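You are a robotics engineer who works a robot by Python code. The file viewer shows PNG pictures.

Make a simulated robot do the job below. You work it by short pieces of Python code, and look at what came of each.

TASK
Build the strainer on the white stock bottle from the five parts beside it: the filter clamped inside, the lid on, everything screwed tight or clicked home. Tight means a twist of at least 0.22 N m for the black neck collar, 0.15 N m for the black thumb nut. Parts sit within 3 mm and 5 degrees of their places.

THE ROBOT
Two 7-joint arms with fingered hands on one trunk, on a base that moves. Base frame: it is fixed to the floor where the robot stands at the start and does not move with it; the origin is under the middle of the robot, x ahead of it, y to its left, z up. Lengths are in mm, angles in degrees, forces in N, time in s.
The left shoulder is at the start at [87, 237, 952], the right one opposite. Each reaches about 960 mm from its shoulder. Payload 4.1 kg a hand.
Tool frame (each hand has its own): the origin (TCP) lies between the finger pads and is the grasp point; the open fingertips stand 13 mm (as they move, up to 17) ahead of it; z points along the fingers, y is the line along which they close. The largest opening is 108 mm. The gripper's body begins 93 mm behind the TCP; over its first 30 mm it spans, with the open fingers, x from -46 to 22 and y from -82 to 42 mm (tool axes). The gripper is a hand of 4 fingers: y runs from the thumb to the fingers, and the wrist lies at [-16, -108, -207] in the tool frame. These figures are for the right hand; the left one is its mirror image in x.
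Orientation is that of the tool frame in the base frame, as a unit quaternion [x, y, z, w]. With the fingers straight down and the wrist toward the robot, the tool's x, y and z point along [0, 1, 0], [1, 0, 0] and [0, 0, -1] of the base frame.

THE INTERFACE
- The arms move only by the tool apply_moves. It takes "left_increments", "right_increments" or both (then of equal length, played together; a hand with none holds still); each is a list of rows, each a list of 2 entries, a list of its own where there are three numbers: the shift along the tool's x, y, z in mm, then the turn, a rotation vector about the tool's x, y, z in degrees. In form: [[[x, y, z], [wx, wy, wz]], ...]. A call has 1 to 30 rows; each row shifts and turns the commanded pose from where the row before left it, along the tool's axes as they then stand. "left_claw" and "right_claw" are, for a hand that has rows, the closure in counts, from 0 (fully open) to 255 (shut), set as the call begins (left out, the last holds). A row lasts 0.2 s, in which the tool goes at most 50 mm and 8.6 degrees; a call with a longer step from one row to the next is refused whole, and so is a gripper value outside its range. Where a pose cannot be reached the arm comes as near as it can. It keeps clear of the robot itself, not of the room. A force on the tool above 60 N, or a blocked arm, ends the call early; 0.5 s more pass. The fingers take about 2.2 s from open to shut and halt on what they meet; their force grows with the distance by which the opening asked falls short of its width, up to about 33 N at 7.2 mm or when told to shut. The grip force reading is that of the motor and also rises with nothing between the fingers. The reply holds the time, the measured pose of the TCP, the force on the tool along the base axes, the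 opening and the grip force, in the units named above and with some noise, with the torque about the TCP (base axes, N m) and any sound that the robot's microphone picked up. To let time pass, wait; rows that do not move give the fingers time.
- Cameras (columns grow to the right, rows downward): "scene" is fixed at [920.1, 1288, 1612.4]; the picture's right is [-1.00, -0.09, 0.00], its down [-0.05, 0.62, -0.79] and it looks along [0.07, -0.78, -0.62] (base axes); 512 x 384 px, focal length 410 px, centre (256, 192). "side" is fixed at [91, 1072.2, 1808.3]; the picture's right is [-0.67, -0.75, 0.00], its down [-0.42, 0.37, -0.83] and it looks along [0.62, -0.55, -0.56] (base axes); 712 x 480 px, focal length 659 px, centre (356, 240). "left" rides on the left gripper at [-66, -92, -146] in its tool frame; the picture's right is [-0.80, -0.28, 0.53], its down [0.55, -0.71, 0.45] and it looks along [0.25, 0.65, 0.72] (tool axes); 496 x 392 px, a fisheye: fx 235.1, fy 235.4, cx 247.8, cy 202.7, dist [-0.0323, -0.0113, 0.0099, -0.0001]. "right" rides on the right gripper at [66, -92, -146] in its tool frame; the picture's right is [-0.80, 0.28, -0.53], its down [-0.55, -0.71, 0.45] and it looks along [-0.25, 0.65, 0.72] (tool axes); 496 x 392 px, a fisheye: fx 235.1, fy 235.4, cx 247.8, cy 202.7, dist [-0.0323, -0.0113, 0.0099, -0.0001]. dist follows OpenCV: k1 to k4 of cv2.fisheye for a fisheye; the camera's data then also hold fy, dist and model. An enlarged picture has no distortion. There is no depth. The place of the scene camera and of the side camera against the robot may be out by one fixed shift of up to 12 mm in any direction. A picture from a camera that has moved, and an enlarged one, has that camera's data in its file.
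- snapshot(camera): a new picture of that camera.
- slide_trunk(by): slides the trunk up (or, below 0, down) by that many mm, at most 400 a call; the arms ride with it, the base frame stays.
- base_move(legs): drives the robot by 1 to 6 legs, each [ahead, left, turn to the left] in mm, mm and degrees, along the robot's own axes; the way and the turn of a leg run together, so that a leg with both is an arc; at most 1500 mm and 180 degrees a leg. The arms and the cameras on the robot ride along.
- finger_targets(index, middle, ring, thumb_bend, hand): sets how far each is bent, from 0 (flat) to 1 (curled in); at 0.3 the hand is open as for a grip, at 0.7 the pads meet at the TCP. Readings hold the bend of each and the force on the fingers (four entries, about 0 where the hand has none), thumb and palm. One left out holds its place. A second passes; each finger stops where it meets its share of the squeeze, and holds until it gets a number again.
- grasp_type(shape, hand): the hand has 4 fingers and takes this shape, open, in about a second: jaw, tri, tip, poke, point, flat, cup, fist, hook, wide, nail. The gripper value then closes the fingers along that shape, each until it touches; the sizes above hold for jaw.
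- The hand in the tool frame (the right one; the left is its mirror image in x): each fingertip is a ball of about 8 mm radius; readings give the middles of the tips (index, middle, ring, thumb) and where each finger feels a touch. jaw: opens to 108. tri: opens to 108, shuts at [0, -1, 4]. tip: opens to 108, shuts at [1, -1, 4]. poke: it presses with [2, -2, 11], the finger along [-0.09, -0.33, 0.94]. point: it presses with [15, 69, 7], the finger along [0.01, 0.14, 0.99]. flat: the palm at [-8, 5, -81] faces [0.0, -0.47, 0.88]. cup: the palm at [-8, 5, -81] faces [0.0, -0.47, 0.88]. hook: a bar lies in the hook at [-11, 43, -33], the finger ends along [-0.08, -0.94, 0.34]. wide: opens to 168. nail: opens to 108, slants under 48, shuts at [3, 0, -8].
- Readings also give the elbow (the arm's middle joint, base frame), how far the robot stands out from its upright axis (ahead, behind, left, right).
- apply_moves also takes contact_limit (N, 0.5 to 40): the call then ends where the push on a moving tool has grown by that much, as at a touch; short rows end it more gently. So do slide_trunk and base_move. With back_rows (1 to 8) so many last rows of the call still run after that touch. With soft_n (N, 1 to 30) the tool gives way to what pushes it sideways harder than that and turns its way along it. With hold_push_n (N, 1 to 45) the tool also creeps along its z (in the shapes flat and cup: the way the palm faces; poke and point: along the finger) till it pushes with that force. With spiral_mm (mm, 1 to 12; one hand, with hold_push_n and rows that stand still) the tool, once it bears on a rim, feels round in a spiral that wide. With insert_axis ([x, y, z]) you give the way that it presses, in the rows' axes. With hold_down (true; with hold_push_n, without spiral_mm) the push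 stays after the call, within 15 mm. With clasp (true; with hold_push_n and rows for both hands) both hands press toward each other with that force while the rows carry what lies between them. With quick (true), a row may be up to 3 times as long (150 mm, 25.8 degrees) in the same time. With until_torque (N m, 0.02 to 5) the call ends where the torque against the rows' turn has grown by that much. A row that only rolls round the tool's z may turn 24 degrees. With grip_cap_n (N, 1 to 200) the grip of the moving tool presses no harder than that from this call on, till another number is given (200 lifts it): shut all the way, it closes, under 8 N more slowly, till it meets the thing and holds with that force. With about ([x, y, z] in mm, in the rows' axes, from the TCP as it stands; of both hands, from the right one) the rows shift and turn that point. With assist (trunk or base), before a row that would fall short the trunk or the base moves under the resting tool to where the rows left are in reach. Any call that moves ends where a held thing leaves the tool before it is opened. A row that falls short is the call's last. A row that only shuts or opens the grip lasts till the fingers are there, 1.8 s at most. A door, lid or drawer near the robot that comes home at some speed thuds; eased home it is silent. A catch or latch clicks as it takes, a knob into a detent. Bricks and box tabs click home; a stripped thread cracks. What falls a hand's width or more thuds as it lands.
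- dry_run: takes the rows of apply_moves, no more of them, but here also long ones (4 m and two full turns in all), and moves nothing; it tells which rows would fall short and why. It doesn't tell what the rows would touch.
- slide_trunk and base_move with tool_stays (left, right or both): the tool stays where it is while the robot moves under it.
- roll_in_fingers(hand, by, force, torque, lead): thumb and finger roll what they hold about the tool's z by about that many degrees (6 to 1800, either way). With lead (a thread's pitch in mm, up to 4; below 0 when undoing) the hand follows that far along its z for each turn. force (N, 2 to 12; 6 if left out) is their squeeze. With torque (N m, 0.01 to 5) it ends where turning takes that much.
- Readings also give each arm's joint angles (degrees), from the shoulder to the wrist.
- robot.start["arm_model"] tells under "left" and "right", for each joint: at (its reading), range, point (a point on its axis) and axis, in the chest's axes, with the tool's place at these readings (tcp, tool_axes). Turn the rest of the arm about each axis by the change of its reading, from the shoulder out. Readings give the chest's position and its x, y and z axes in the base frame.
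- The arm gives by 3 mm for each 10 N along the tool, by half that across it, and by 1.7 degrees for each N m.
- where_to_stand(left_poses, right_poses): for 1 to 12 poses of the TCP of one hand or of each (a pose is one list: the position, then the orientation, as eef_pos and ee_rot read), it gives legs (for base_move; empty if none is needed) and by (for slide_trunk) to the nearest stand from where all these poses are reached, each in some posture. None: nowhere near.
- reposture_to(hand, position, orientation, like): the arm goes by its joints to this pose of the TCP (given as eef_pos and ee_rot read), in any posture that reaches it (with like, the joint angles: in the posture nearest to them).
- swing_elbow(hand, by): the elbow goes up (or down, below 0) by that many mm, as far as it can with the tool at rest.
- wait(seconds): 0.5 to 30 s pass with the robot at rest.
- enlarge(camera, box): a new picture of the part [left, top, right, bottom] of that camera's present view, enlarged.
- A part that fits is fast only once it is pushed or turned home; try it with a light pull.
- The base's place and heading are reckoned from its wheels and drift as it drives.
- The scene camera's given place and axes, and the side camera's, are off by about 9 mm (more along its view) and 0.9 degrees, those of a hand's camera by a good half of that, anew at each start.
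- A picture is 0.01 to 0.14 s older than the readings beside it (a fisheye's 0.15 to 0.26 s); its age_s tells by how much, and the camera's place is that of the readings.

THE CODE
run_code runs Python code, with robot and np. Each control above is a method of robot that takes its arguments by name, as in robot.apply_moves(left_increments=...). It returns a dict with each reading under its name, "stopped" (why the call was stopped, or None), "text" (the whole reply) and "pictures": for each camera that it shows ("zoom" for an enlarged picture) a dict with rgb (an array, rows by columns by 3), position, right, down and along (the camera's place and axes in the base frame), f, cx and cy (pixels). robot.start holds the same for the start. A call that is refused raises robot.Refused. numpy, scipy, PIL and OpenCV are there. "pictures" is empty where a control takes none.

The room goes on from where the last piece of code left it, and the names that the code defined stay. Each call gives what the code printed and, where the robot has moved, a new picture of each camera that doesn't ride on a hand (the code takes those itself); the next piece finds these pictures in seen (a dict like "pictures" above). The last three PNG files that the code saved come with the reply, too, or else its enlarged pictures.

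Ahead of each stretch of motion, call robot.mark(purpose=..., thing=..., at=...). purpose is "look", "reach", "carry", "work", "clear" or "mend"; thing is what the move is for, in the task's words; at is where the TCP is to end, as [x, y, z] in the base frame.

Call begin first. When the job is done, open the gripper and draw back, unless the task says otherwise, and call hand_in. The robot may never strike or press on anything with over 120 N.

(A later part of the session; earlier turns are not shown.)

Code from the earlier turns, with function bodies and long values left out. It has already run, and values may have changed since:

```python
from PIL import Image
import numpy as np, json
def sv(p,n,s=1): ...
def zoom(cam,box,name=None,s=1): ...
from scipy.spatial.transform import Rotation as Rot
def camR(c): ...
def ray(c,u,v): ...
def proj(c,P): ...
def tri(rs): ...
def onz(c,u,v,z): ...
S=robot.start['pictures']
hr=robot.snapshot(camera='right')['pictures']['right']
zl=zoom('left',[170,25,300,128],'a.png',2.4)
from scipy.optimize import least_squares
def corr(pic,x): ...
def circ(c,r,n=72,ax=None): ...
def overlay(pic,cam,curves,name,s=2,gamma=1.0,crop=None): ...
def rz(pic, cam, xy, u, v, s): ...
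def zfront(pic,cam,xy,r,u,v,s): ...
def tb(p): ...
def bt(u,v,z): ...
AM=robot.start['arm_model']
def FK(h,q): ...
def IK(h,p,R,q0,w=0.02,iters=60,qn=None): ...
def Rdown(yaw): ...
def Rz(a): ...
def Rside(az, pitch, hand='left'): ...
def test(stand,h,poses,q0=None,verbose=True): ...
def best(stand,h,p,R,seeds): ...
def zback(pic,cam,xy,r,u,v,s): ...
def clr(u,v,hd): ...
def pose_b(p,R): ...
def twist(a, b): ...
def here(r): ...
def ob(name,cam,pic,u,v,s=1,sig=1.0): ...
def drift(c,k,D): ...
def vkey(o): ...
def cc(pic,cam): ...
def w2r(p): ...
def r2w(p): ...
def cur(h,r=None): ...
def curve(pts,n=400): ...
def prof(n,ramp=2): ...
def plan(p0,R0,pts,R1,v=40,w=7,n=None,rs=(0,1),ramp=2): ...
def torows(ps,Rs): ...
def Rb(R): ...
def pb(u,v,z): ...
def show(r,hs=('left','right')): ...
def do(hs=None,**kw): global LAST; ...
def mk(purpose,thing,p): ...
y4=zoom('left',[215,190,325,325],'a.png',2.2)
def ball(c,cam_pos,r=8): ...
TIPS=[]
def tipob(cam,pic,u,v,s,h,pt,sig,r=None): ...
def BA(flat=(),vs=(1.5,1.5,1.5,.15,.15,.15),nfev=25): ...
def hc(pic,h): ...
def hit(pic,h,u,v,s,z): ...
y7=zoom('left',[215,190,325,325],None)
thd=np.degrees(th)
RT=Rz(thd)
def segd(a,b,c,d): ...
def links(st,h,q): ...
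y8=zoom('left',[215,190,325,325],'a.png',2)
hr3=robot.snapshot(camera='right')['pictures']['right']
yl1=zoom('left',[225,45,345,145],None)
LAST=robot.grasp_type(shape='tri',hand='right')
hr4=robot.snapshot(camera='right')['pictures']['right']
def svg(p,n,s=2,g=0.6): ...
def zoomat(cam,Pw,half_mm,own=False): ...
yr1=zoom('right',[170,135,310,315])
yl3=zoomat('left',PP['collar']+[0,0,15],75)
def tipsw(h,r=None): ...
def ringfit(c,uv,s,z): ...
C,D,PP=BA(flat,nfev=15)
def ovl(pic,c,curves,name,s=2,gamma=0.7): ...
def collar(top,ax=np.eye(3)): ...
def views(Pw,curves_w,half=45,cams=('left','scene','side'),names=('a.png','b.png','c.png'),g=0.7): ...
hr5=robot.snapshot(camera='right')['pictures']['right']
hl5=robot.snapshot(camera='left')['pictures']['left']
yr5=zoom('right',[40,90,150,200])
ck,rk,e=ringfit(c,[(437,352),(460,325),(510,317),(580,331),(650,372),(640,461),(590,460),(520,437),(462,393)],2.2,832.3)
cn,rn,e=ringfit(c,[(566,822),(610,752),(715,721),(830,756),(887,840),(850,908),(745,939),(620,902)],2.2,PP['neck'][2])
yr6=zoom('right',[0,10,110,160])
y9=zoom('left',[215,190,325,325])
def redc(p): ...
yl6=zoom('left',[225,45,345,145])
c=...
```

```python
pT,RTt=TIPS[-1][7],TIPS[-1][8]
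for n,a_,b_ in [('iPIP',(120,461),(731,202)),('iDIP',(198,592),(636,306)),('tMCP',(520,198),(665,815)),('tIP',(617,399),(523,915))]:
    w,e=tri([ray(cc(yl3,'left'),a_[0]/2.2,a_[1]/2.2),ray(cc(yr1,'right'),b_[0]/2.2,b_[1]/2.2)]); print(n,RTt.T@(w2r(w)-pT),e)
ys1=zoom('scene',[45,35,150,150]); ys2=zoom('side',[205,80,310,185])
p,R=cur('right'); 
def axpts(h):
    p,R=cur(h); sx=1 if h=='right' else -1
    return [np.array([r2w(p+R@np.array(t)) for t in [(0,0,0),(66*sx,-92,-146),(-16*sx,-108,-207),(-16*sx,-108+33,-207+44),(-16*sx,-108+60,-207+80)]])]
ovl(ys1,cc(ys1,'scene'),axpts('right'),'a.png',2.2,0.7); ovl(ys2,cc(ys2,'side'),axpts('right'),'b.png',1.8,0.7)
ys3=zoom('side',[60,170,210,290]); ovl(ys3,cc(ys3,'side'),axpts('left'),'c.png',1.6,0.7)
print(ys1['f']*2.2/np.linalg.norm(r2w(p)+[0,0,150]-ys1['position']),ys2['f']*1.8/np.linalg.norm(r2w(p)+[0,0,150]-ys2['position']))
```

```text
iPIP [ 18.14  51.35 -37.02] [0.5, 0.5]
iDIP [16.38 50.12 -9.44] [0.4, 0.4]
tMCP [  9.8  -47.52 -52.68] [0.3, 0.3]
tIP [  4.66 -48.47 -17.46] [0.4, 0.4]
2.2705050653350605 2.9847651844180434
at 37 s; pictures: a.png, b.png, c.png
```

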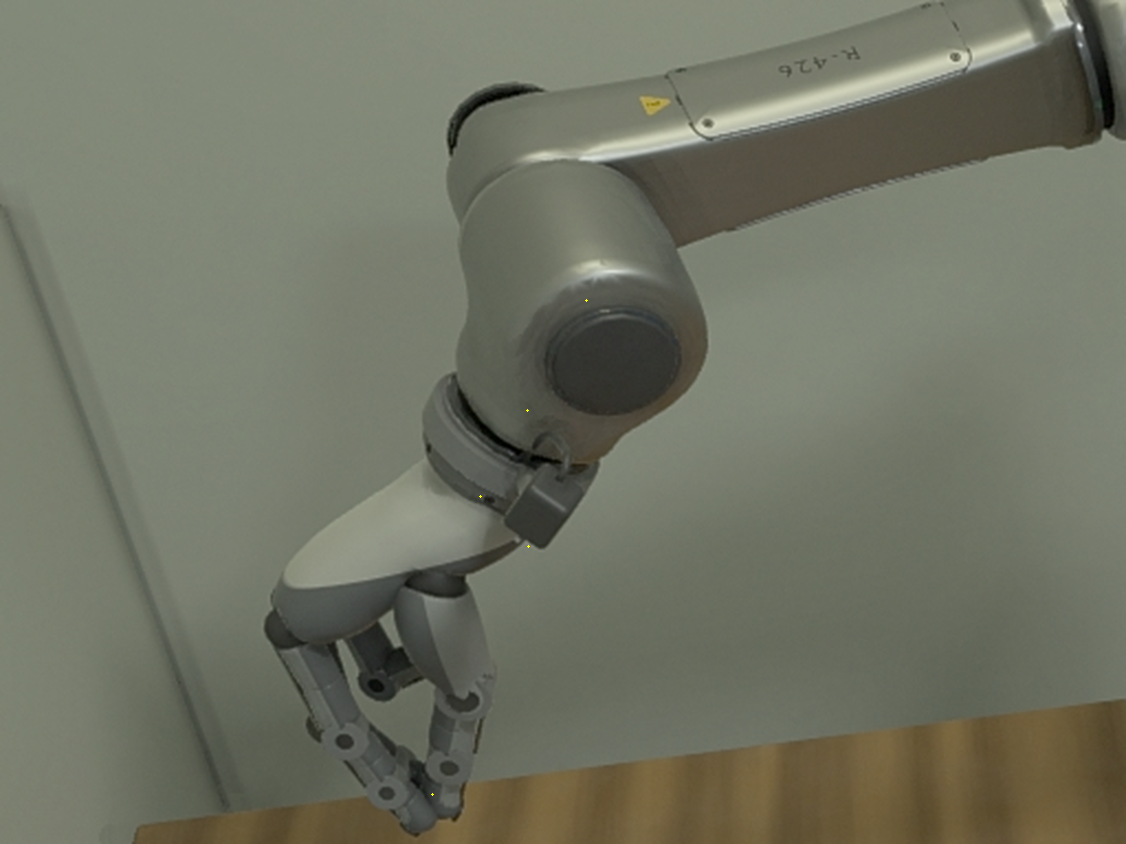

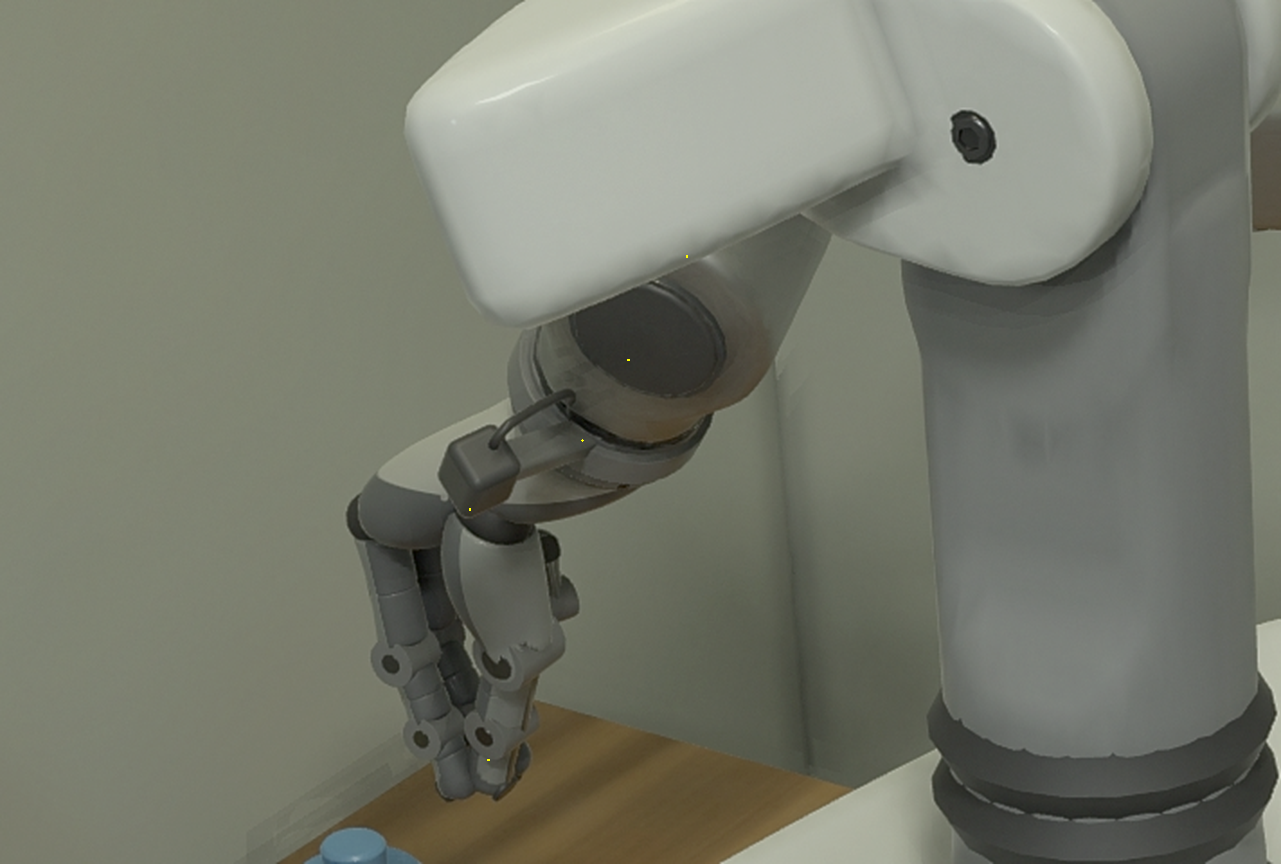

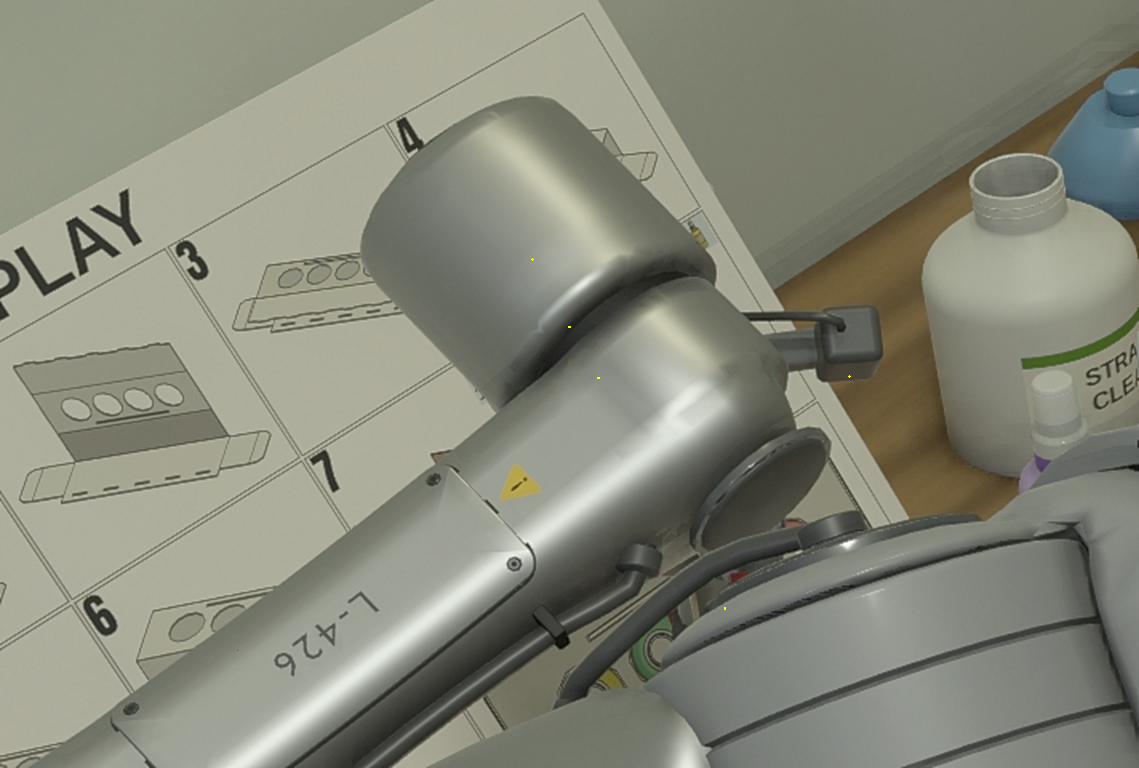

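```python
def seg(a,b,r1,r2=None,n=None):
    a=np.array(a,float);b=np.array(b,float); r2=r1 if r2 is None else r2; n=n or max(2,int(np.linalg.norm(b-a)/8)+1)
    return [np.r_[a+(b-a)*t,r1+(r2-r1)*t] for t in np.linspace(0,1,n)]
def hand(w,shape='tip',h='right'):
    g=w/2+8; k=(g-8)/34.; Sx=[]
    def finger(x,xt): return seg((x,46,-82),(x,32+19*k,-39),12,11)+seg((x,32+19*k,-39),(xt,20+30*k,-11),11,9.5)+seg((xt,20+30*k,-11),(xt,g,4),9.5,8.5)
    def curled(x): return seg((x,44,-84),(x,18,-46),12,11)+seg((x,18,-46),(x,-8,-50),11,10)+seg((x,-8,-50),(x,-7,-62),9)
    Sx+=finger(10,9 if shape!='tip' else 1)+(finger(-10,-9.5) if shape!='tip' else curled(-10))+(curled(-30) if shape!='jaw' else finger(-30,-28))
    Sx+=seg((0,-35,-100),(-1,-33-14*k,-53),21,15)+seg((-1,-33-14*k,-53),(-2,-20-28*k,-17),14,12)+seg((-2,-20-28*k,-17),(-2,-g,3),11,9)
    for x in(6,-12,-30): Sx+=seg((x,32,-92),(x-2,-62,-128),16,21)
    for a in np.radians(np.arange(0,360,30)):
        for c in((-16,-62,-146),(-16,-72,-159)): Sx.append(np.r_[np.array(c)+32*(np.cos(a)*np.array([1,0,0])+np.sin(a)*np.array([0,.8,-.6])),12])
    Sx+=seg((-16,-90,-183),(-16,-108,-207),47,54)+seg((20,-85,-158),(60,-98,-156),12)+[np.r_[69,-100,-155,20]]
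    Sx=np.array(Sx)
    if h=='left': Sx[:,0]*=-1
    return Sx
TZ=802.5
def sd_cyl(X,c,r,z0,z1):
    a=np.linalg.norm(X[:,:2]-c[:2],axis=1)-r; b=np.maximum(z0-X[:,2],X[:,2]-z1)
    return np.where((a>0)&(b>0),np.hypot(a,b),np.maximum(a,b))
def sd_box(X,c,R,hw):
    q=np.abs((X-c)@R)-hw; return np.linalg.norm(np.maximum(q,0),axis=1)+np.minimum(q.max(1),0)
pa=np.array([395,715,TZ]);pb_=np.array([545.3,715,1064.4]); e1=(pb_-pa)/np.linalg.norm(pb_-pa); RPo=np.c_[e1,[0,1,0],np.cross(e1,[0,1,0])]
def spray(X,c): return np.minimum.reduce([sd_cyl(X,c,19,TZ,872),sd_cyl(X,c,11.5,872,892),sd_cyl(X,c,8.5,892,914)])
WB=np.array([442.9,381.3,0]); YB=tb(PP['yellow'])
ENV={'wall':lambda X:632-X[:,0],'table':lambda X:X[:,2]-TZ,
 'poster':lambda X:sd_box(X,(pa+pb_)/2+[2,0,-1],RPo,np.array([np.linalg.norm(pb_-pa)/2,213,3])),
 'white':lambda X:np.minimum.reduce([sd_cyl(X,WB,44.5,TZ,890),sd_cyl(X,WB,35,890,903),sd_cyl(X,WB,20,890,924)]),
 'yellow':lambda X:spray(X,YB),'mint':lambda X:spray(X,tb(PP['mint'])),'violet':lambda X:spray(X,tb(PP['violet'])),'berry':lambda X:spray(X,np.array([300,615,0])),
 'lid':lambda X:np.minimum(sd_cyl(X,tb(PP['lid']),43,TZ,825),sd_cyl(X,tb(PP['lid']),28,TZ,851)),
 'cup':lambda X:np.minimum(sd_cyl(X,tb(PP['cuprim']),40,TZ,875),sd_cyl(X,tb(PP['cuprim']),20,TZ,897)),
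 'rack':lambda X:sd_box(X,np.array([200,275,818]),np.eye(3),np.array([95,36,17]))}
def clear(Sx,p,R,skip=()):
    X=Sx[:,:3]@R.T+p; return {k:float((f(X)-Sx[:,3]).min()) for k,f in ENV.items() if k not in skip}
def Ryrp(yaw,roll,pitch): # roll>0: hand body leans to its ring side; pitch>0: body leans to the thumb side
    return Rdown(yaw)@Rot.from_euler('YX',[roll,-pitch],degrees=True).as_matrix()
print(Ryrp(0,30,0)[:,2],Ryrp(0,0,30)[:,2])
CK=np.array([593.4,500.5,832.3]); H=hand(14,'tip')
res=[]
for yaw in range(-90,121,10):
  for roll in range(-30,61,10):
    for pitch in range(-40,41,10):
        R=Ryrp(yaw,roll,pitch); yh=R[:,1]*[1,1,0]; yh/=np.linalg.norm(yh)
        for side in(-1,1):
            p=CK+side*21.7*yh-[0,0,6]-R@[1,0,3.5]; c_=clear(H,p,R); cy=c_.pop('yellow'); k=min(c_,key=c_.get)
            res.append((min(c_[k],cy),c_[k],k,yaw,roll,pitch,side))
print('with yellow'); [print(np.round(r_[0],1),r_[2:]) for r_ in sorted(res,key=lambda r_:-r_[0])[:8]]
print('without'); [print(np.round(r_[1],1),r_[2:]) for r_ in sorted([r_ for r_ in res if r_[3]<=20],key=lambda r_:-r_[1])[:25]];
```

```text
[ 0.    0.5  -0.87] [ 0.5   0.   -0.87]
with yellow
12.4 ('table', 120, -20, -10, 1)
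11.4 ('poster', 110, -20, -10, 1)
10.8 ('table', 90, -20, 0, 1)
8.9 ('table', 100, -20, 0, 1)
8.7 ('wall', 80, -20, 0, 1)
8.0 ('poster', 70, -30, 10, 1)
7.7 ('table', 120, -30, -10, 1)
6.9 ('poster', 110, -30, -10, 1)
without
12.2 ('table', 10, 10, 10, -1)
10.5 ('white', 0, 20, 10, -1)
9.9 ('wall', 20, 0, 10, -1)
9.5 ('poster', -20, 30, 0, -1)
8.4 ('table', -80, 30, -30, 1)
7.7 ('white', -10, 30, 0, -1)
7.6 ('poster', -80, 40, -30, 1)
6.6 ('table', -90, 30, -40, 1)
6.6 ('table', -70, 30, -40, -1)
6.6 ('table', -60, 30, -40, -1)
6.6 ('table', -90, 50, 40, -1)
6.3 ('wall', -10, 20, 0, -1)
5.9 ('table', -90, 20, -40, 1)
5.9 ('table', -70, 20, -40, -1)
5.8 ('white', 10, 20, 10, -1)
4.9 ('white', 20, 0, 20, -1)
4.8 ('wall', 20, 10, 10, -1)
4.5 ('poster', -80, 30, -40, -1)
3.8 ('white', -90, 40, -40, 1)
3.6 ('white', -80, 40, -40, 1)
3.4 ('wall', -80, 20, -40, 1)
3.3 ('wall', -80, 30, -40, 1)
2.8 ('poster', -40, 40, -10, -1)
2.8 ('poster', 20, -10, 20, -1)
2.8 ('white', -50, 40, -30, -1)
at 37 s; pictures: none, as the robot has not moved
```

```python
ST=(*tb(r2w(np.r_[LAST['robot x, y, heading'][:2],0]))[:2],LAST['robot x, y, heading'][2]+D[2][2]-thd,252); print(ST)
def armsph(h,q,st=None):
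    u,v,hd,by=st or ST; Rc=Rz(hd); c0=np.array([u,v,943+by])+Rc@[4,0,0]; p,R,pts,ax=FK(h,q); W=pts@Rc.T+c0; a6=Rc@ax[5]
    off=(W[4]-W[5])@a6; e=W[5]+off*a6; s=np.sign(off)
    return np.array(seg(W[1],W[3],62,n=10)+seg(W[3],W[4],62,n=3)+seg(W[4],e+s*a6*15,48,n=9)+seg(W[5]-s*a6*15,e+s*a6*20,52,n=4))
def armclear(h,q):
    A=armsph(h,q); c_={k:float((f(A[:,:3])-A[:,3]).min()) for k,f in ENV.items()}; k=min(c_,key=c_.get); return k,round(c_[k])
H=np.vstack([hand(16,'tip'),hand(4,'tip')]); res=[]
for yaw in range(60,131,5):
  for roll in range(-35,-9,3):
    for pitch in range(-20,21,4):
        R=Ryrp(yaw,roll,pitch); yh=R[:,1]*[1,1,0]; yh/=np.linalg.norm(yh)
        p=CK+21.7*yh-[0,0,6]-R@[1,0,3.5]; c_=clear(H,p,R,skip=('table','mint','violet','berry','cup','rack','lid')); k=min(c_,key=c_.get)
        res.append((c_[k],k,yaw,roll,pitch,{a:round(b) for a,b in c_.items()}))
for r_ in sorted(res,key=lambda r_:-r_[0])[:12]: print(r_[2:])
SA=[[62,72,-63,82,-108,51,-148],[70,55,-50,70,-100,70,-130],[60,60,-50,70,-100,70,0]]; SB=[[62,72,-63,82,72,-51,32],[62,60,-50,60,60,-60,-40]]; SC=[[62,60,-50,60,-60,60,120]]
def holdp(az,pi): return (WB+[0,0,850],Rside(az,pi,'right'))
tests=[('get%d'%y,CK+[0,20,-3],Ryrp(y,-22,-4)) for y in(80,100,115)]+[('pre',(400,250,1050),Rdown(90)),('hold',*holdp(70,18)),('cup-60',(216,443,860),Rdown(-60)),('cup80',(216,443,860),Rdown(80)),('cupon',(443,381,980),Rdown(-30)),('nut-40',(109,350,815),Rdown(-40)),('nut0',(109,350,815),Rdown(0)),('lid',(544,197,848),Rdown(-35)),('lid20',(544,197,848),Ryrp(20,0,0))]
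for n,p,R in tests:
    for nm,SS in(('A',SA),('B',SB),('C',SC)):
        b=best(ST,'right',p,R,SS)
        if b[1]<1: print(f'{n:8s}{nm} m={b[2]:4.0f}',b[3].round(),b[4].round(),armclear('right',b[3]))
```

```text
(np.float64(-205.00749294067634), np.float64(746.6575844957201), np.float64(-9.615036377705568), 252)
(105, -17, -8, {'wall': 17, 'poster': 15, 'white': 45, 'yellow': 17})
(95, -17, -4, {'wall': 15, 'poster': 20, 'white': 38, 'yellow': 15})
(110, -20, -8, {'wall': 21, 'poster': 19, 'white': 37, 'yellow': 15})
(100, -17, -4, {'wall': 18, 'poster': 25, 'white': 38, 'yellow': 14})
(115, -20, -8, {'wall': 15, 'poster': 22, 'white': 41, 'yellow': 14})
(105, -20, -8, {'wall': 23, 'poster': 14, 'white': 35, 'yellow': 16})
(95, -20, -4, {'wall': 18, 'poster': 17, 'white': 30, 'yellow': 14})
(125, -23, -12, {'wall': 20, 'poster': 17, 'white': 42, 'yellow': 13})
(120, -20, -12, {'wall': 17, 'poster': 13, 'white': 46, 'yellow': 17})
(110, -23, -8, {'wall': 28, 'poster': 16, 'white': 28, 'yellow': 13})
(120, -23, -12, {'wall': 27, 'poster': 13, 'white': 37, 'yellow': 14})
(95, -14, -4, {'wall': 13, 'poster': 23, 'white': 46, 'yellow': 16})
get80   A m=  26 [ 65.  22. -50.  28. -84.  55.  84.] [ 187.  389. 1074.] ('poster', 0)
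get80   B m=  51 [ 67.  28. -63.  57.  90. -48. -64.] [ 184.  359. 1094.] ('poster', -8)
get80   C m=  27 [ 67.  24. -64.  29. -70.  51.  83.] [ 190.  382. 1086.] ('poster', 0)
get100  B m=  27 [  71.   16.  -43.   29.   91.  -69. -104.] [ 209.  435. 1105.] ('poster', -26)
pre     A m=  17 [ 75.  61. -71.  41. -51.  98.  78.] [  91.  203. 1220.] ('wall', 161)
pre     B m=  18 [ 73.  62. -52.  63. 121. -97. -78.] [  79.  194. 1224.] ('wall', 161)
pre     C m=  19 [ 78.  62. -78.  42. -45.  96.  77.] [  89.  202. 1231.] ('wall', 160)
hold    A m=  40 [  63.   62. -101.   69. -124.  -34.  -68.] [  55.  182. 1146.] ('rack', 4)
hold    B m=  53 [ 18.  40. -16.  91.  90. -31.  31.] [-71. 244. 925.] ('rack', 5)
hold    C m=  48 [ 28.  55. -55.  82.  13.  15. 124.] [ -48.  187. 1004.] ('rack', -47)
cup-60  A m=  19 [  90.   52. -107.  125. -122.   90.  -31.] [ 142.  260. 1263.] ('cup', 140)
cup80   A m=  38 [ 36.  70. -51. 106. -75.  58. 119.] [ -55.  141. 1102.] ('rack', 135)
cup80   B m=  15 [ 32.  70. -43. 129.  92. -59. -36.] [ -69.  139. 1096.] ('mint', 138)
cup80   C m=  38 [ 44.  73. -63. 106. -70.  51. 116.] [ -45.  136. 1136.] ('rack', 134)
cupon   A m=  47 [  87.   62.  -85.   92. -117.   68. -103.] [  96.  214. 1276.] ('wall', 191)
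cupon   B m=  33 [ 71.  61. -74. 111.  48. -80.  91.] [  83.  197. 1198.] ('mint', 174)
nut0    A m=   7 [   6.   90.  -36.  137. -147.   47. -118.] [-198.  114. 1178.] ('table', 159)
nut0    C m=   9 [ -14.   13.   30.  135. -141.   94.  158.] [-260.  414.  830.] ('table', -35)
lid     A m=  35 [  72.   49.  -85.   41. -104.   44. -137.] [ 133.  248. 1166.] ('white', 109)
lid     B m=  59 [ 60.  48. -67.  63.  46. -56.  65.] [ 107.  238. 1102.] ('white', 49)
lid20   B m=  40 [ 62.  44. -51.  42.  90. -52. -30.] [ 127.  257. 1111.] ('wall', 125)
lid20   C m=   3 [ 66.  38. -70.   5. -51.  55. 113.] [ 157.  300. 1105.] ('wall', 124)
at 37 s; pictures: none, as the robot has not moved
```

```python
def IKe(h,p,R,q0,ez,st=None,iters=50):
    u,v,hd,by=st or ST; Rc=Rz(hd); c0=np.array([u,v,943+by])+Rc@[4,0,0]; p=Rc.T@(np.array(p,float)-c0); R=Rc.T@R; q=np.array(q0,float); rg=np.array(AM[h]['range'])
    for it in range(iters):
        pp,RR,pts,axs=FK(h,q)
        J=np.vstack([np.cross(axs,pp-pts).T/200,axs.T]); Je=np.r_[np.cross(axs[:3],pts[3]-pts[:3])[:,2]/200,np.zeros(4)]
        e=np.r_[(p-pp)/200,Rot.from_matrix(R@RR.T).as_rotvec(),0.1*(ez-c0[2]-pts[3][2])/200]; J=np.vstack([J,0.1*Je])
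        dq=J.T@np.linalg.solve(J@J.T+2e-4*np.eye(7),e); dq*=min(1,0.25/max(1e-9,np.abs(dq).max()))
        q=np.clip(q+np.degrees(dq),rg[:,0]+2,rg[:,1]-2)
    pp,RR,pts,axs=FK(h,q)
    return q,np.linalg.norm(p-pp)+3*np.degrees(np.linalg.norm(Rot.from_matrix(R@RR.T).as_rotvec())),Rc@pts[3]+c0
def getpose(yaw,roll,pitch,side=1):
    R=Ryrp(yaw,roll,pitch); yh=R[:,1]*[1,1,0]; yh/=np.linalg.norm(yh); return CK+side*21.7*yh-[0,0,6]-R@[1,0,3.5],R
for o in [(95,-17,-4),(105,-17,-8),(110,-20,-8),(125,-23,-12)]:
    p,R=getpose(*o); print(o,'wrist',(p+R@[-16,-108,-207]).round())
    for nm,s_ in(('A',[65,22,-50,28,-84,55,84]),('B',[67,28,-63,57,90,-48,-64])):
        for ez in(1000,1060,1120,1180):
            q,e,el=IKe('right',p,R,s_,ez); A=armsph('right',q); dd=ENV['poster'](A[:,:3])-A[:,3]
            print('  ',nm,round(e,1),q.round(),el.round(),armclear('right',q),A[dd.argmin()].round())
```

```text
(95, -17, -4) wrist [ 553.  425. 1039.]
   A 184.7 [  70.    7.   64.   19. -162.   82.   55.] [ 204.  438. 1086.] ('white', 39) [ 537.  377. 1084.   52.]
   A 280.2 [  78.   16. -145.    8.   60.   72.   52.] [ 209.  429. 1108.] ('wall', 27) [ 541.  371. 1070.   52.]
   A 220.0 [ 78.   6. -60.   4. -62.  75.  48.] [ 219.  515. 1122.] ('poster', -51) [ 541.  504. 1044.   52.]
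   A 273.5 [  89.   17. -145.   30.   55.   64.   44.] [ 225.  448. 1180.] ('poster', 1) [ 550.  452. 1083.   52.]
   B 18.6 [ 68.   7.  -6.  28.  52. -79. -99.] [ 207.  473. 1082.] ('poster', -36) [ 536.  500. 1078.   52.]
   B 28.4 [ 69.  10. -20.  26.  67. -77. -98.] [ 208.  463. 1090.] ('poster', -40) [ 537.  498. 1073.   52.]
   B 14.1 [  76.   10.  -34.   15.   83.  -72. -103.] [ 220.  480. 1127.] ('poster', -34) [ 547.  499. 1083.   52.]
   B 10.8 [  82.   11.  -91.    9.  143.  -67. -109.] [ 223.  492. 1139.] ('poster', -27) [ 550.  494. 1088.   52.]
(105, -17, -8) wrist [ 561.  434. 1045.]
   A 273.7 [  72.    7.   73.   20. -162.   87.   46.] [ 208.  441. 1096.] ('wall', 42) [ 538.  363. 1103.   52.]
   A 346.7 [  80.   18. -145.    9.   65.   77.   44.] [ 212.  424. 1121.] ('wall', 26) [ 543.  361. 1091.   52.]
   A 73.4 [ 74.  12. -61.   4. -68.  76.  49.] [ 216.  473. 1110.] ('poster', -30) [ 546.  480. 1061.   52.]
   A 340.7 [  89.   16. -145.   26.   58.   72.   39.] [ 226.  450. 1180.] ('wall', 10) [ 542.  439. 1077.   52.]
   B 31.3 [  69.   10.  -25.   29.   69.  -80. -103.] [ 208.  462. 1087.] ('poster', -37) [ 534.  514. 1075.   52.]
   B 52.2 [  70.   13.  -40.   28.   83.  -77. -102.] [ 208.  452. 1093.] ('poster', -41) [ 532.  513. 1065.   52.]
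   B 54.9 [  76.    7.  -27.   12.   73.  -79. -111.] [ 220.  498. 1125.] ('poster', -46) [ 545.  521. 1071.   52.]
   B 55.4 [  85.   11.  -96.   12.  146.  -67. -117.] [ 227.  492. 1162.] ('poster', -8) [ 555.  485. 1104.   52.]
(110, -20, -8) wrist [ 557.  428. 1042.]
   A 208.3 [  71.    8.   65.   19. -162.   87.   41.] [ 205.  436. 1091.] ('wall', 42) [ 538.  372. 1093.   52.]
   A 259.6 [  72.    9.   72.   17. -162.   87.   40.] [ 207.  430. 1099.] ('wall', 42) [ 538.  358. 1100.   52.]
   A 164.5 [ 77.   8. -61.   4. -64.  78.  38.] [ 219.  499. 1120.] ('poster', -50) [ 545.  500. 1062.   52.]
   A 305.3 [  89.   17. -145.   28.   55.   71.   32.] [ 225.  448. 1180.] ('poster', 10) [ 553.  448. 1095.   52.]
   B 46.7 [  68.    7.  -10.   27.   56.  -85. -111.] [ 205.  474. 1078.] ('poster', -42) [ 534.  506. 1067.   52.]
   B 27.2 [  71.    8.  -15.   22.   62.  -81. -114.] [ 213.  476. 1101.] ('poster', -39) [ 542.  505. 1077.   52.]
   B 31.0 [  75.   10.  -41.   16.   89.  -77. -115.] [ 219.  478. 1123.] ('poster', -39) [ 545.  504. 1078.   52.]
   B 21.9 [  83.   11.  -98.   10.  149.  -70. -123.] [ 225.  491. 1148.] ('poster', -18) [ 551.  474. 1083.   52.]
(125, -23, -12) wrist [ 558.  426. 1043.]
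   A 257.8 [  71.    7.   70.   21. -162.   92.   27.] [ 206.  441. 1091.] ('wall', 44) [ 536.  365. 1099.   52.]
   A 291.5 [ 74.   3. -94.   4. -35.  92.  22.] [ 205.  528. 1079.] ('poster', -47) [ 533.  583. 1022.   52.]
   A 249.5 [ 79.   5. -66.   4. -61.  83.  20.] [ 219.  525. 1123.] ('poster', -53) [ 541.  523. 1048.   52.]
   A 316.3 [  89.   17. -145.   27.   53.   75.   19.] [ 225.  445. 1180.] ('wall', 12) [ 540.  434. 1071.   52.]
   B 44.5 [  68.    7.  -10.   27.   55.  -88. -126.] [ 207.  474. 1081.] ('poster', -42) [ 536.  506. 1069.   52.]
   B 42.6 [  70.   10.  -23.   24.   69.  -85. -125.] [ 210.  466. 1094.] ('poster', -44) [ 538.  502. 1069.   52.]
   B 29.4 [  71.   12.  -36.   26.   82.  -82. -124.] [ 212.  456. 1103.] ('poster', -35) [ 538.  507. 1080.   52.]
   B 66.6 [  84.   20.  -86.   28.  133.  -66. -130.] [ 223.  439. 1172.] ('poster', -2) [ 548.  477. 1108.   52.]
at 37 s; pictures: none, as the robot has not moved
```

```python
from scipy.ndimage import gaussian_filter, map_coordinates
def axmat(t): return Rot.from_rotvec([np.radians(t[0]),np.radians(t[1]),0]).as_matrix()
def ringpts(ctr,A,cpos,r,h,arc,n=60):
    c0=ctr+A[:,2]*h; d=A.T@(cpos-c0); a0=np.arctan2(d[1],d[0]); t=a0+np.radians(np.linspace(arc[0],arc[1],n))
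    return c0+r*(np.outer(np.cos(t),A[:,0])+np.outer(np.sin(t),A[:,1]))
def efit(views,ctr,tilt=(0,0),A0=np.eye(3),free='xyzab',radii=None,wins=(9,6,4,2.5,2.5),zprior=None,verbose=True):
    # views: [(pic,cam,[(r,h,arc),...])]; returns centre, axes
    x=np.r_[ctr,tilt,1.].astype(float); m=np.array([k in free for k in 'xyzabs']); G=[gaussian_filter((np.asarray(p['rgb']).astype(float)/255)**0.6,(0.8,0.8,0)) for p,c,cs in views]
    def allp(x): 
        A=A0@axmat(x[3:5]); return [[proj(c,ringpts(x[:3],A,c['position'],r*x[5],h*x[5],arc)) for r,h,arc in cs] for p,c,cs in views]
    for w in wins:
        T_=[]
        for g,vs in zip(G,allp(x)):
            for uv in vs:
                tg=np.gradient(uv,axis=0); nr=np.c_[tg[:,1],-tg[:,0]]; nr/=np.linalg.norm(nr,axis=1)[:,None]; s=np.arange(-w-1,w+1.01,0.25)
                Q=uv[:,None]+nr[:,None]*s[None,:,None]; I=np.stack([map_coordinates(g[...,k],[Q[...,1],Q[...,0]],order=1,mode='nearest') for k in range(3)],-1)
                e=np.linalg.norm(I[:,8:]-I[:,:-8],axis=2); s2=s[4:-4]; e=e*np.exp(-.5*(s2/(1.2*w))**2); j=e.argmax(1)
                wt=np.clip(e.max(1)/0.04,0,1)*((j>0)&(j<len(s2)-1)); T_.append((uv+nr*s2[j][:,None],nr,wt))
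        def f(y):
            xx=x.copy(); xx[m]=y; P_=[uv for vs in allp(xx) for uv in vs]
            r_=np.concatenate([((uv-t)*nr).sum(1)*wt for uv,(t,nr,wt) in zip(P_,T_)])
            return np.r_[r_,(xx[2]-zprior[0])/zprior[1]] if zprior else r_
        s_=least_squares(f,x[m],loss='cauchy',f_scale=max(0.5,w/5)); x[m]=s_.x
    if verbose: print('fit',x.round(2),'med',np.median(np.abs(s_.fun)).round(2))
    return x[:3],A0@axmat(x[3:5]),x[5]
def rings(ctr,A,c,cs,s=1): return [ringpts(ctr,A,c['position'],r*s,h*s,arc) for r,h,arc in cs]
def toolcam(pic,h):  # the hand's own camera in its tool frame (free of reading noise)
    sx=1 if h=='right' else -1; c=dict(pic); c['position']=np.array([66.*sx,-92,-146])+CT[h][0]; c['right'],c['down'],c['along']=CT[h][1].T; return corr(c,C[h])
CT={}
for h in('left','right'):
    ps_=[];Rs_=[]
    for i in range(4):
        r=robot.snapshot(camera=h); pic=r['pictures'][h]
        if h+'_eef_pos' not in r: r=LAST
        p,R=cur(h,r); ps_.append(R.T@(pic['position']-p)); Rs_.append(R.T@camR(pic))
    CT[h]=(np.mean(ps_,0)-[66.*(1 if h=='right' else -1),-92,-146],Rot.from_matrix(Rs_).mean().as_matrix()); print(h,np.round(ps_,2),CT[h][1].round(3).tolist())
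FL=np.diag([1.,-1,-1]); c=toolcam(y9,'left')
FC=[(19.5,0,(10,260)),(4.4,0,(0,360)),(19.5,-3,(0,80)),(19.5,-43,(-10,70))]
ft_,fA,fs=efit([(y9,c,FC)],[-1,-2,-2],A0=FL,free='xyzab')
ovl(y9,c,rings(ft_,fA,c,FC),'a.png'); print(ft_,fA[:,2],'bottom',ft_-43*fA[:,2])
```

```text
left [[ -65.81  -92.76 -145.73]
 [ -65.81  -92.76 -145.73]
 [ -65.81  -92.76 -145.73]
 [ -65.81  -92.76 -145.73]] [[-0.799, 0.549, 0.248], [-0.283, -0.705, 0.65], [0.531, 0.449, 0.719]]
right [[  66.29  -91.07 -145.62]
 [  66.29  -91.07 -145.62]
 [  66.29  -91.07 -145.62]
 [  66.29  -91.07 -145.62]] [[-0.798, -0.549, -0.25], [0.282, -0.706, 0.65], [-0.533, 0.448, 0.718]]
fit [-2.4  -4.01 -3.28 -0.97 -0.52  1.  ] med 0.28
[-2.4  -4.01 -3.28] [-0.01 -0.02 -1.  ] bottom [-2.   -3.28 39.71]
at 37 s; pictures: a.png
```

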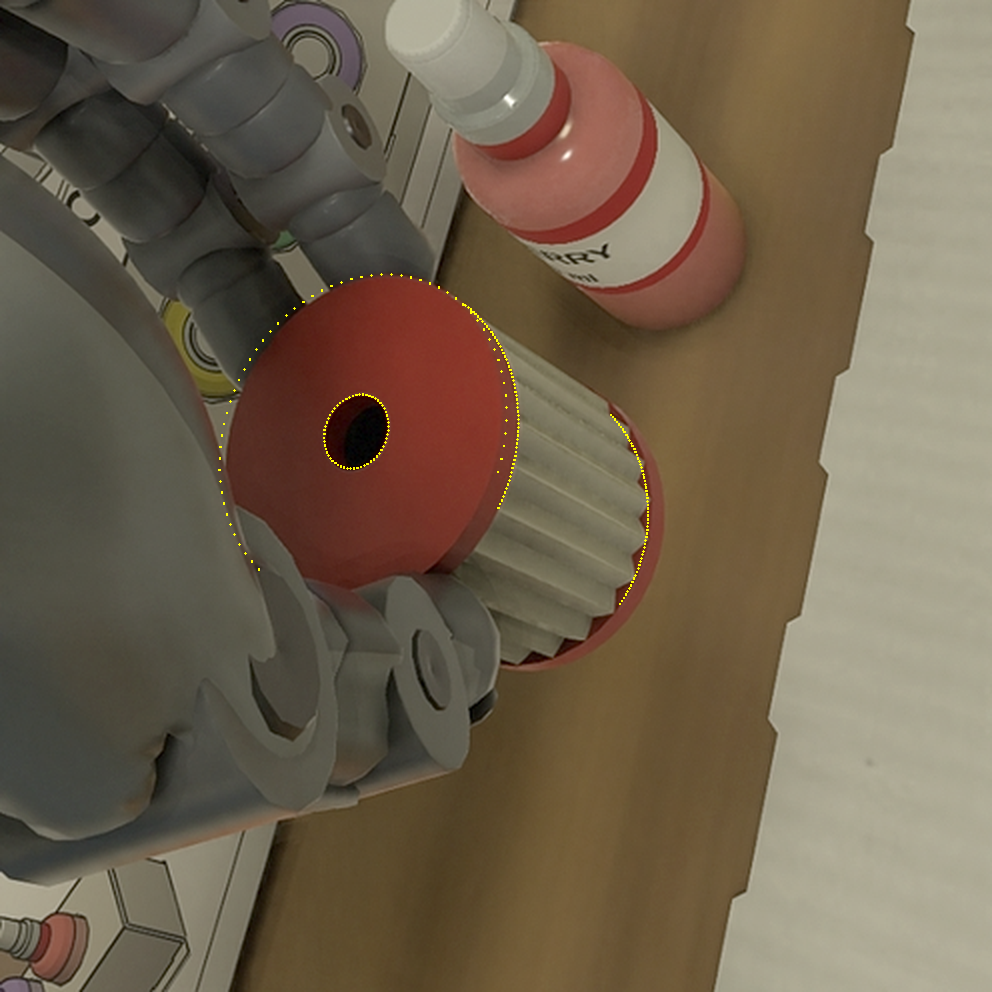

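```python
for h in CT: CT[h]=(np.zeros(3),CT[h][1])
print(PP['filter'],PP['c1'][2])
c=drift(corr(y4,C['left']),1,D)
FC0=[(19.3,0,(40,300)),(4.4,0,(0,360))]
ct,A,s=efit([(y4,c,FC0)],PP['filter']+[0,0,1],free='xys'); print(19.3*s)
for u,v in [(812,690),(790,770),(740,815),(800,625)]: print(zfront(y4,'left',r2w(w2r(ct)),19.3*s,u,v,2.2),end=' ')
def zfr(c,xy,r,u,v,s):
    o,d=ray(c,(u+.5)/s-.5,(v+.5)/s-.5); a=d[:2]@d[:2]; w=o[:2]-xy[:2]; b=2*w@d[:2]; c_=w@w-r*r; return (o+d*(-b-np.sqrt(b*b-4*a*c_))/(2*a))[2]
print([round(ct[2]-zfr(c,ct,19.3*s,u,v,2.2),1) for u,v in [(812,690),(790,770),(740,815),(800,625)]])
FC=[(19.3,0,(100,215)),(4.4,0,(0,360)),(19.3,-3,(-10,70)),(19.3,-42.5,(-50,60))]
c=toolcam(y9,'left')
ft_,fA,fs=efit([(y9,c,FC)],[-2.4,-4,-3],tilt=(-1,-3.5),A0=FL,free='xyzab',wins=(4,3,2,2))
ovl(y9,c,rings(ft_,fA,c,FC),'a.png'); print(ft_,fA[:,2].round(3).tolist(),'bottom',ft_-42.5*fA[:,2])
```

```text
[1077.86  755.37  845.  ] 802.8824321787521
fit [1078.56  756.16  846.      0.      0.      1.03] med 0.24
19.855183675191714
798.2 797.4 797.4 797.4 [np.float64(43.8), np.float64(45.2), np.float64(45.4), np.float64(43.6)]
fit [-2.81 -3.45 -3.73 -0.69 -0.67  1.  ] med 0.37
[-2.81 -3.45 -3.73] [-0.012, -0.012, -1.0] bottom [-2.31 -2.95 38.77]
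at 37 s; pictures: a.png
```

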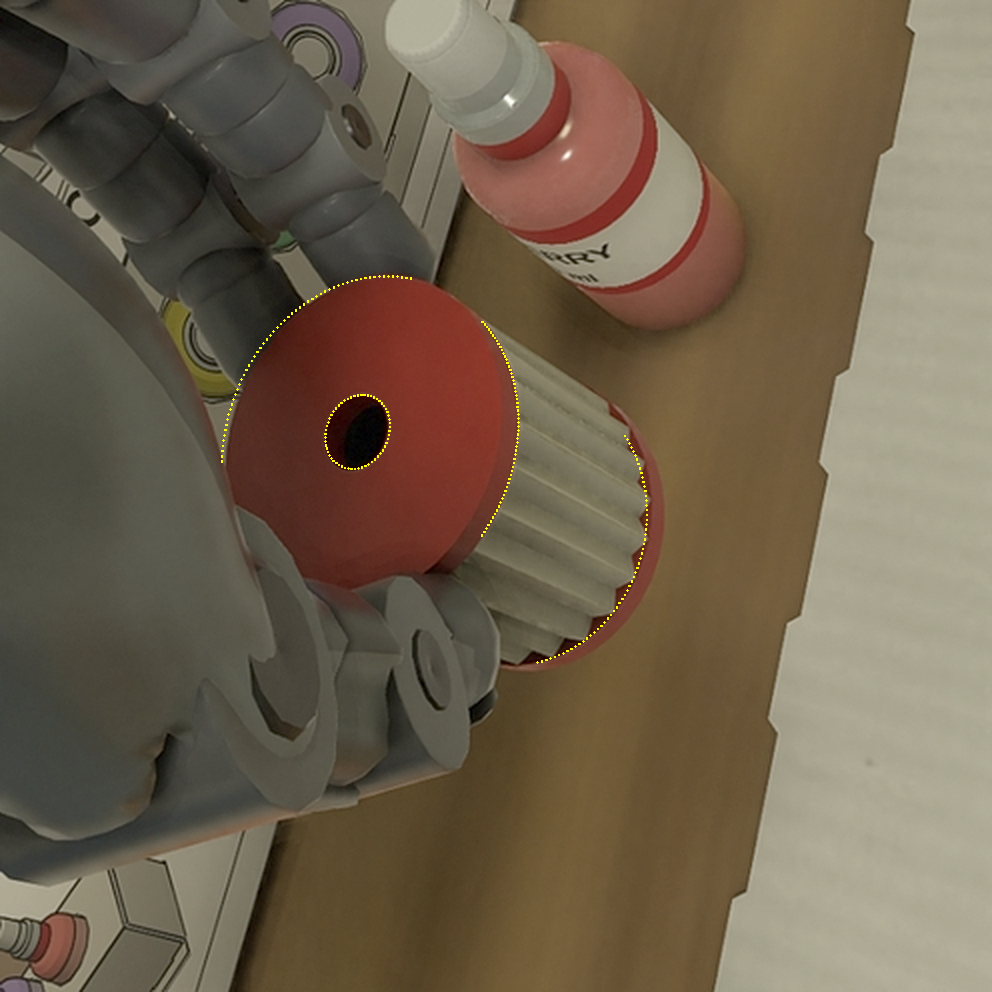

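```python
def pfit(views,ctr,tilt=(0,0),A0=np.eye(3),free='xyzab',zprior=None,verbose=True,extra=None):
    # views: [(cam,scale,[(r,h,[(u,v),...]),...])]
    x=np.r_[ctr,tilt,1.,0.].astype(float); m=np.array([k in free for k in 'xyzabsh'])
    def f(y):
        xx=x.copy(); xx[m]=y; A=A0@axmat(xx[3:5]); out=[]
        for c,s,cs in views:
            for r_,h,pts in cs:
                c0=xx[:3]+A[:,2]*(h*xx[5]+(xx[6] if h==min(q[1] for q in cs) else 0))
                for u,v in pts:
                    o,d=ray(c,(u+.5)/s-.5,(v+.5)/s-.5)
                    if r_==0: w=c0-o; w=w-d*(w@d); out+=list(w); continue
                    Q=o+d*((c0-o)@A[:,2])/(d@A[:,2]); n=(Q-c0)/np.linalg.norm(Q-c0); t=np.cross(A[:,2],n); k=np.cross(t,d); k/=np.linalg.norm(k)
                    out.append((np.linalg.norm(Q-c0)-r_*xx[5])*abs(n@k))
        if zprior: out.append(0.15*(xx[2]-zprior[0])/zprior[1])
        return np.array(out)
    s_=least_squares(f,x[m],loss='soft_l1',f_scale=0.3); x[m]=s_.x
    if verbose: print('fit',x.round(2),'rms mm',np.sqrt((s_.fun**2).mean()).round(2))
    return x[:3],A0@axmat(x[3:5]),x[5],x[6]
top7=[(370,274),(300,305),(245,375),(224,450),(430,283)]; hole7=[(352,431)]; bot7=[(648,515),(635,450),(630,600),(585,648),(530,665)]; cap7=[(514,420),(503,490),(470,550),(497,340)]
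pfit([(toolcam(y7,'left'),2,[(19.6,0,top7),(0,0,hole7),(19.6,-3,cap7),(19.6,-43,bot7)])],[-2,-3,-2],A0=FL,free='xyzh')
top9=[(385,276),(300,309),(248,378),(228,455),(435,285)]; hole9=[(356,431)]; bot9=[(664,505),(650,440),(645,590),(600,642),(535,669)]; cap9=[(519,420),(508,490),(475,548),(501,340)]
for hh in(-43,-44.5):
    ft_,fA,_,_=pfit([(toolcam(y9,'left'),2,[(19.6,0,top9),(0,0,hole9),(19.6,-3,cap9),(19.6,hh,bot9)])],[-2,-3,-2],A0=FL,free='xyzab'); print(ft_,fA[:,2].round(3).tolist(),'bottom',ft_+hh*fA[:,2])
```

```text
fit [-2.01 -2.43 -2.37  0.    0.    1.   -0.36] rms mm 0.24
fit [-2.81 -3.53 -3.45  0.27  2.28  1.    0.  ] rms mm 0.16
[-2.81 -3.53 -3.45] [0.04, 0.005, -0.999] bottom [-4.52 -3.72 39.52]
fit [-2.5  -2.97 -2.54 -0.2   1.71  1.    0.  ] rms mm 0.19
[-2.5  -2.97 -2.54] [0.03, -0.003, -1.0] bottom [-3.83 -2.82 41.94]
at 37 s; pictures: none, as the robot has not moved
```

```python
def align(R,a_t,a_w=np.array([0,0,1.])): # least turn of R that brings the tool-frame axis a_t to a_w
    a=R@a_t; k=np.cross(a,a_w); n=np.linalg.norm(k)
    return R if n<1e-9 else Rot.from_rotvec(k/n*np.arctan2(n,a@a_w)).as_matrix()@R
Fa=np.array([0.036,0.003,-1]); Fa/=np.linalg.norm(Fa); Fb=np.array([-4.3,-3.3,40.2])
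RLf=align(Rb(Rdown(-45)),Fa); Sp=w2r(PP['stud'])+[0,0,1.5]
tgt=Sp+[0,0,35]-RLf@Fb; p0,R0=cur('left')
rows,ps,Rs=plan(p0,R0,[pb(240,660,985),tgt+[-10,60,18],tgt],RLf,v=30)
print([tb(r2w(p)).round().tolist() for p in ps]); print(robot.dry_run(left_increments=rows)['text'])
mk('carry','filter',tgt-[0,0,90])
r=do(left_increments=rows); print(tgt)
yl7=zoom('left',[215,190,345,335]); c=hc(yl7,'left'); Ur=w2r(PP['cuprim'])
ovl(yl7,c,[circ(Ur,39.3),circ(Ur,36.5),circ(w2r(PP['stud'])-[0,0,2],4,20)],'a.png',2.2)
hl8=robot.snapshot(camera='left')['pictures']['left']; svg(hl8,'b.png',2,0.8)
```

```text
[[298.0, 699.0, 954.0], [292.0, 694.0, 957.0], [281.0, 682.0, 964.0], [266.0, 659.0, 971.0], [256.0, 633.0, 976.0], [248.0, 606.0, 980.0], [242.0, 579.0, 982.0], [236.0, 551.0, 983.0], [232.0, 523.0, 983.0], [228.0, 495.0, 981.0], [224.0, 467.0, 978.0], [222.0, 450.0, 975.0], [221.0, 442.0, 973.0]]
every row is in reach
left fingertips at the last pose, as now bent (base frame): [[1282.0, 338.0, 968.0], [1289.0, 355.0, 968.0], [1274.0, 380.0, 1044.0], [1243.0, 369.0, 969.0]]
t 40.9 stopped None
  > left joints allow a turn about the tool's z of: [190.0, -100.0]
left pos [1266.3  355.1  972.4] tab [219.4 444.1 972.4] yaw -45.2 z [0.016, 0.027, -1.0] F [0.0, -0.1, -1.2] T [-0.02, 0.01, 0.01] w 30.3 gf 12.2
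   q [74.7, 7.1, -72.1, 113.1, 37.7, -93.7, 76.3] elb [ 269.  841. 1094.] tips [[-10.0, 20.8, 3.8], [9.1, 19.6, 4.5], [27.5, -3.7, -71.2], [2.4, -27.2, 2.5]] ff [4.9, 5.8, 0.1, 0.0, 10.7, 0.0]
[1267.97  353.71  972.89]
at 41 s; pictures: scene, side, a.png, b.png
```

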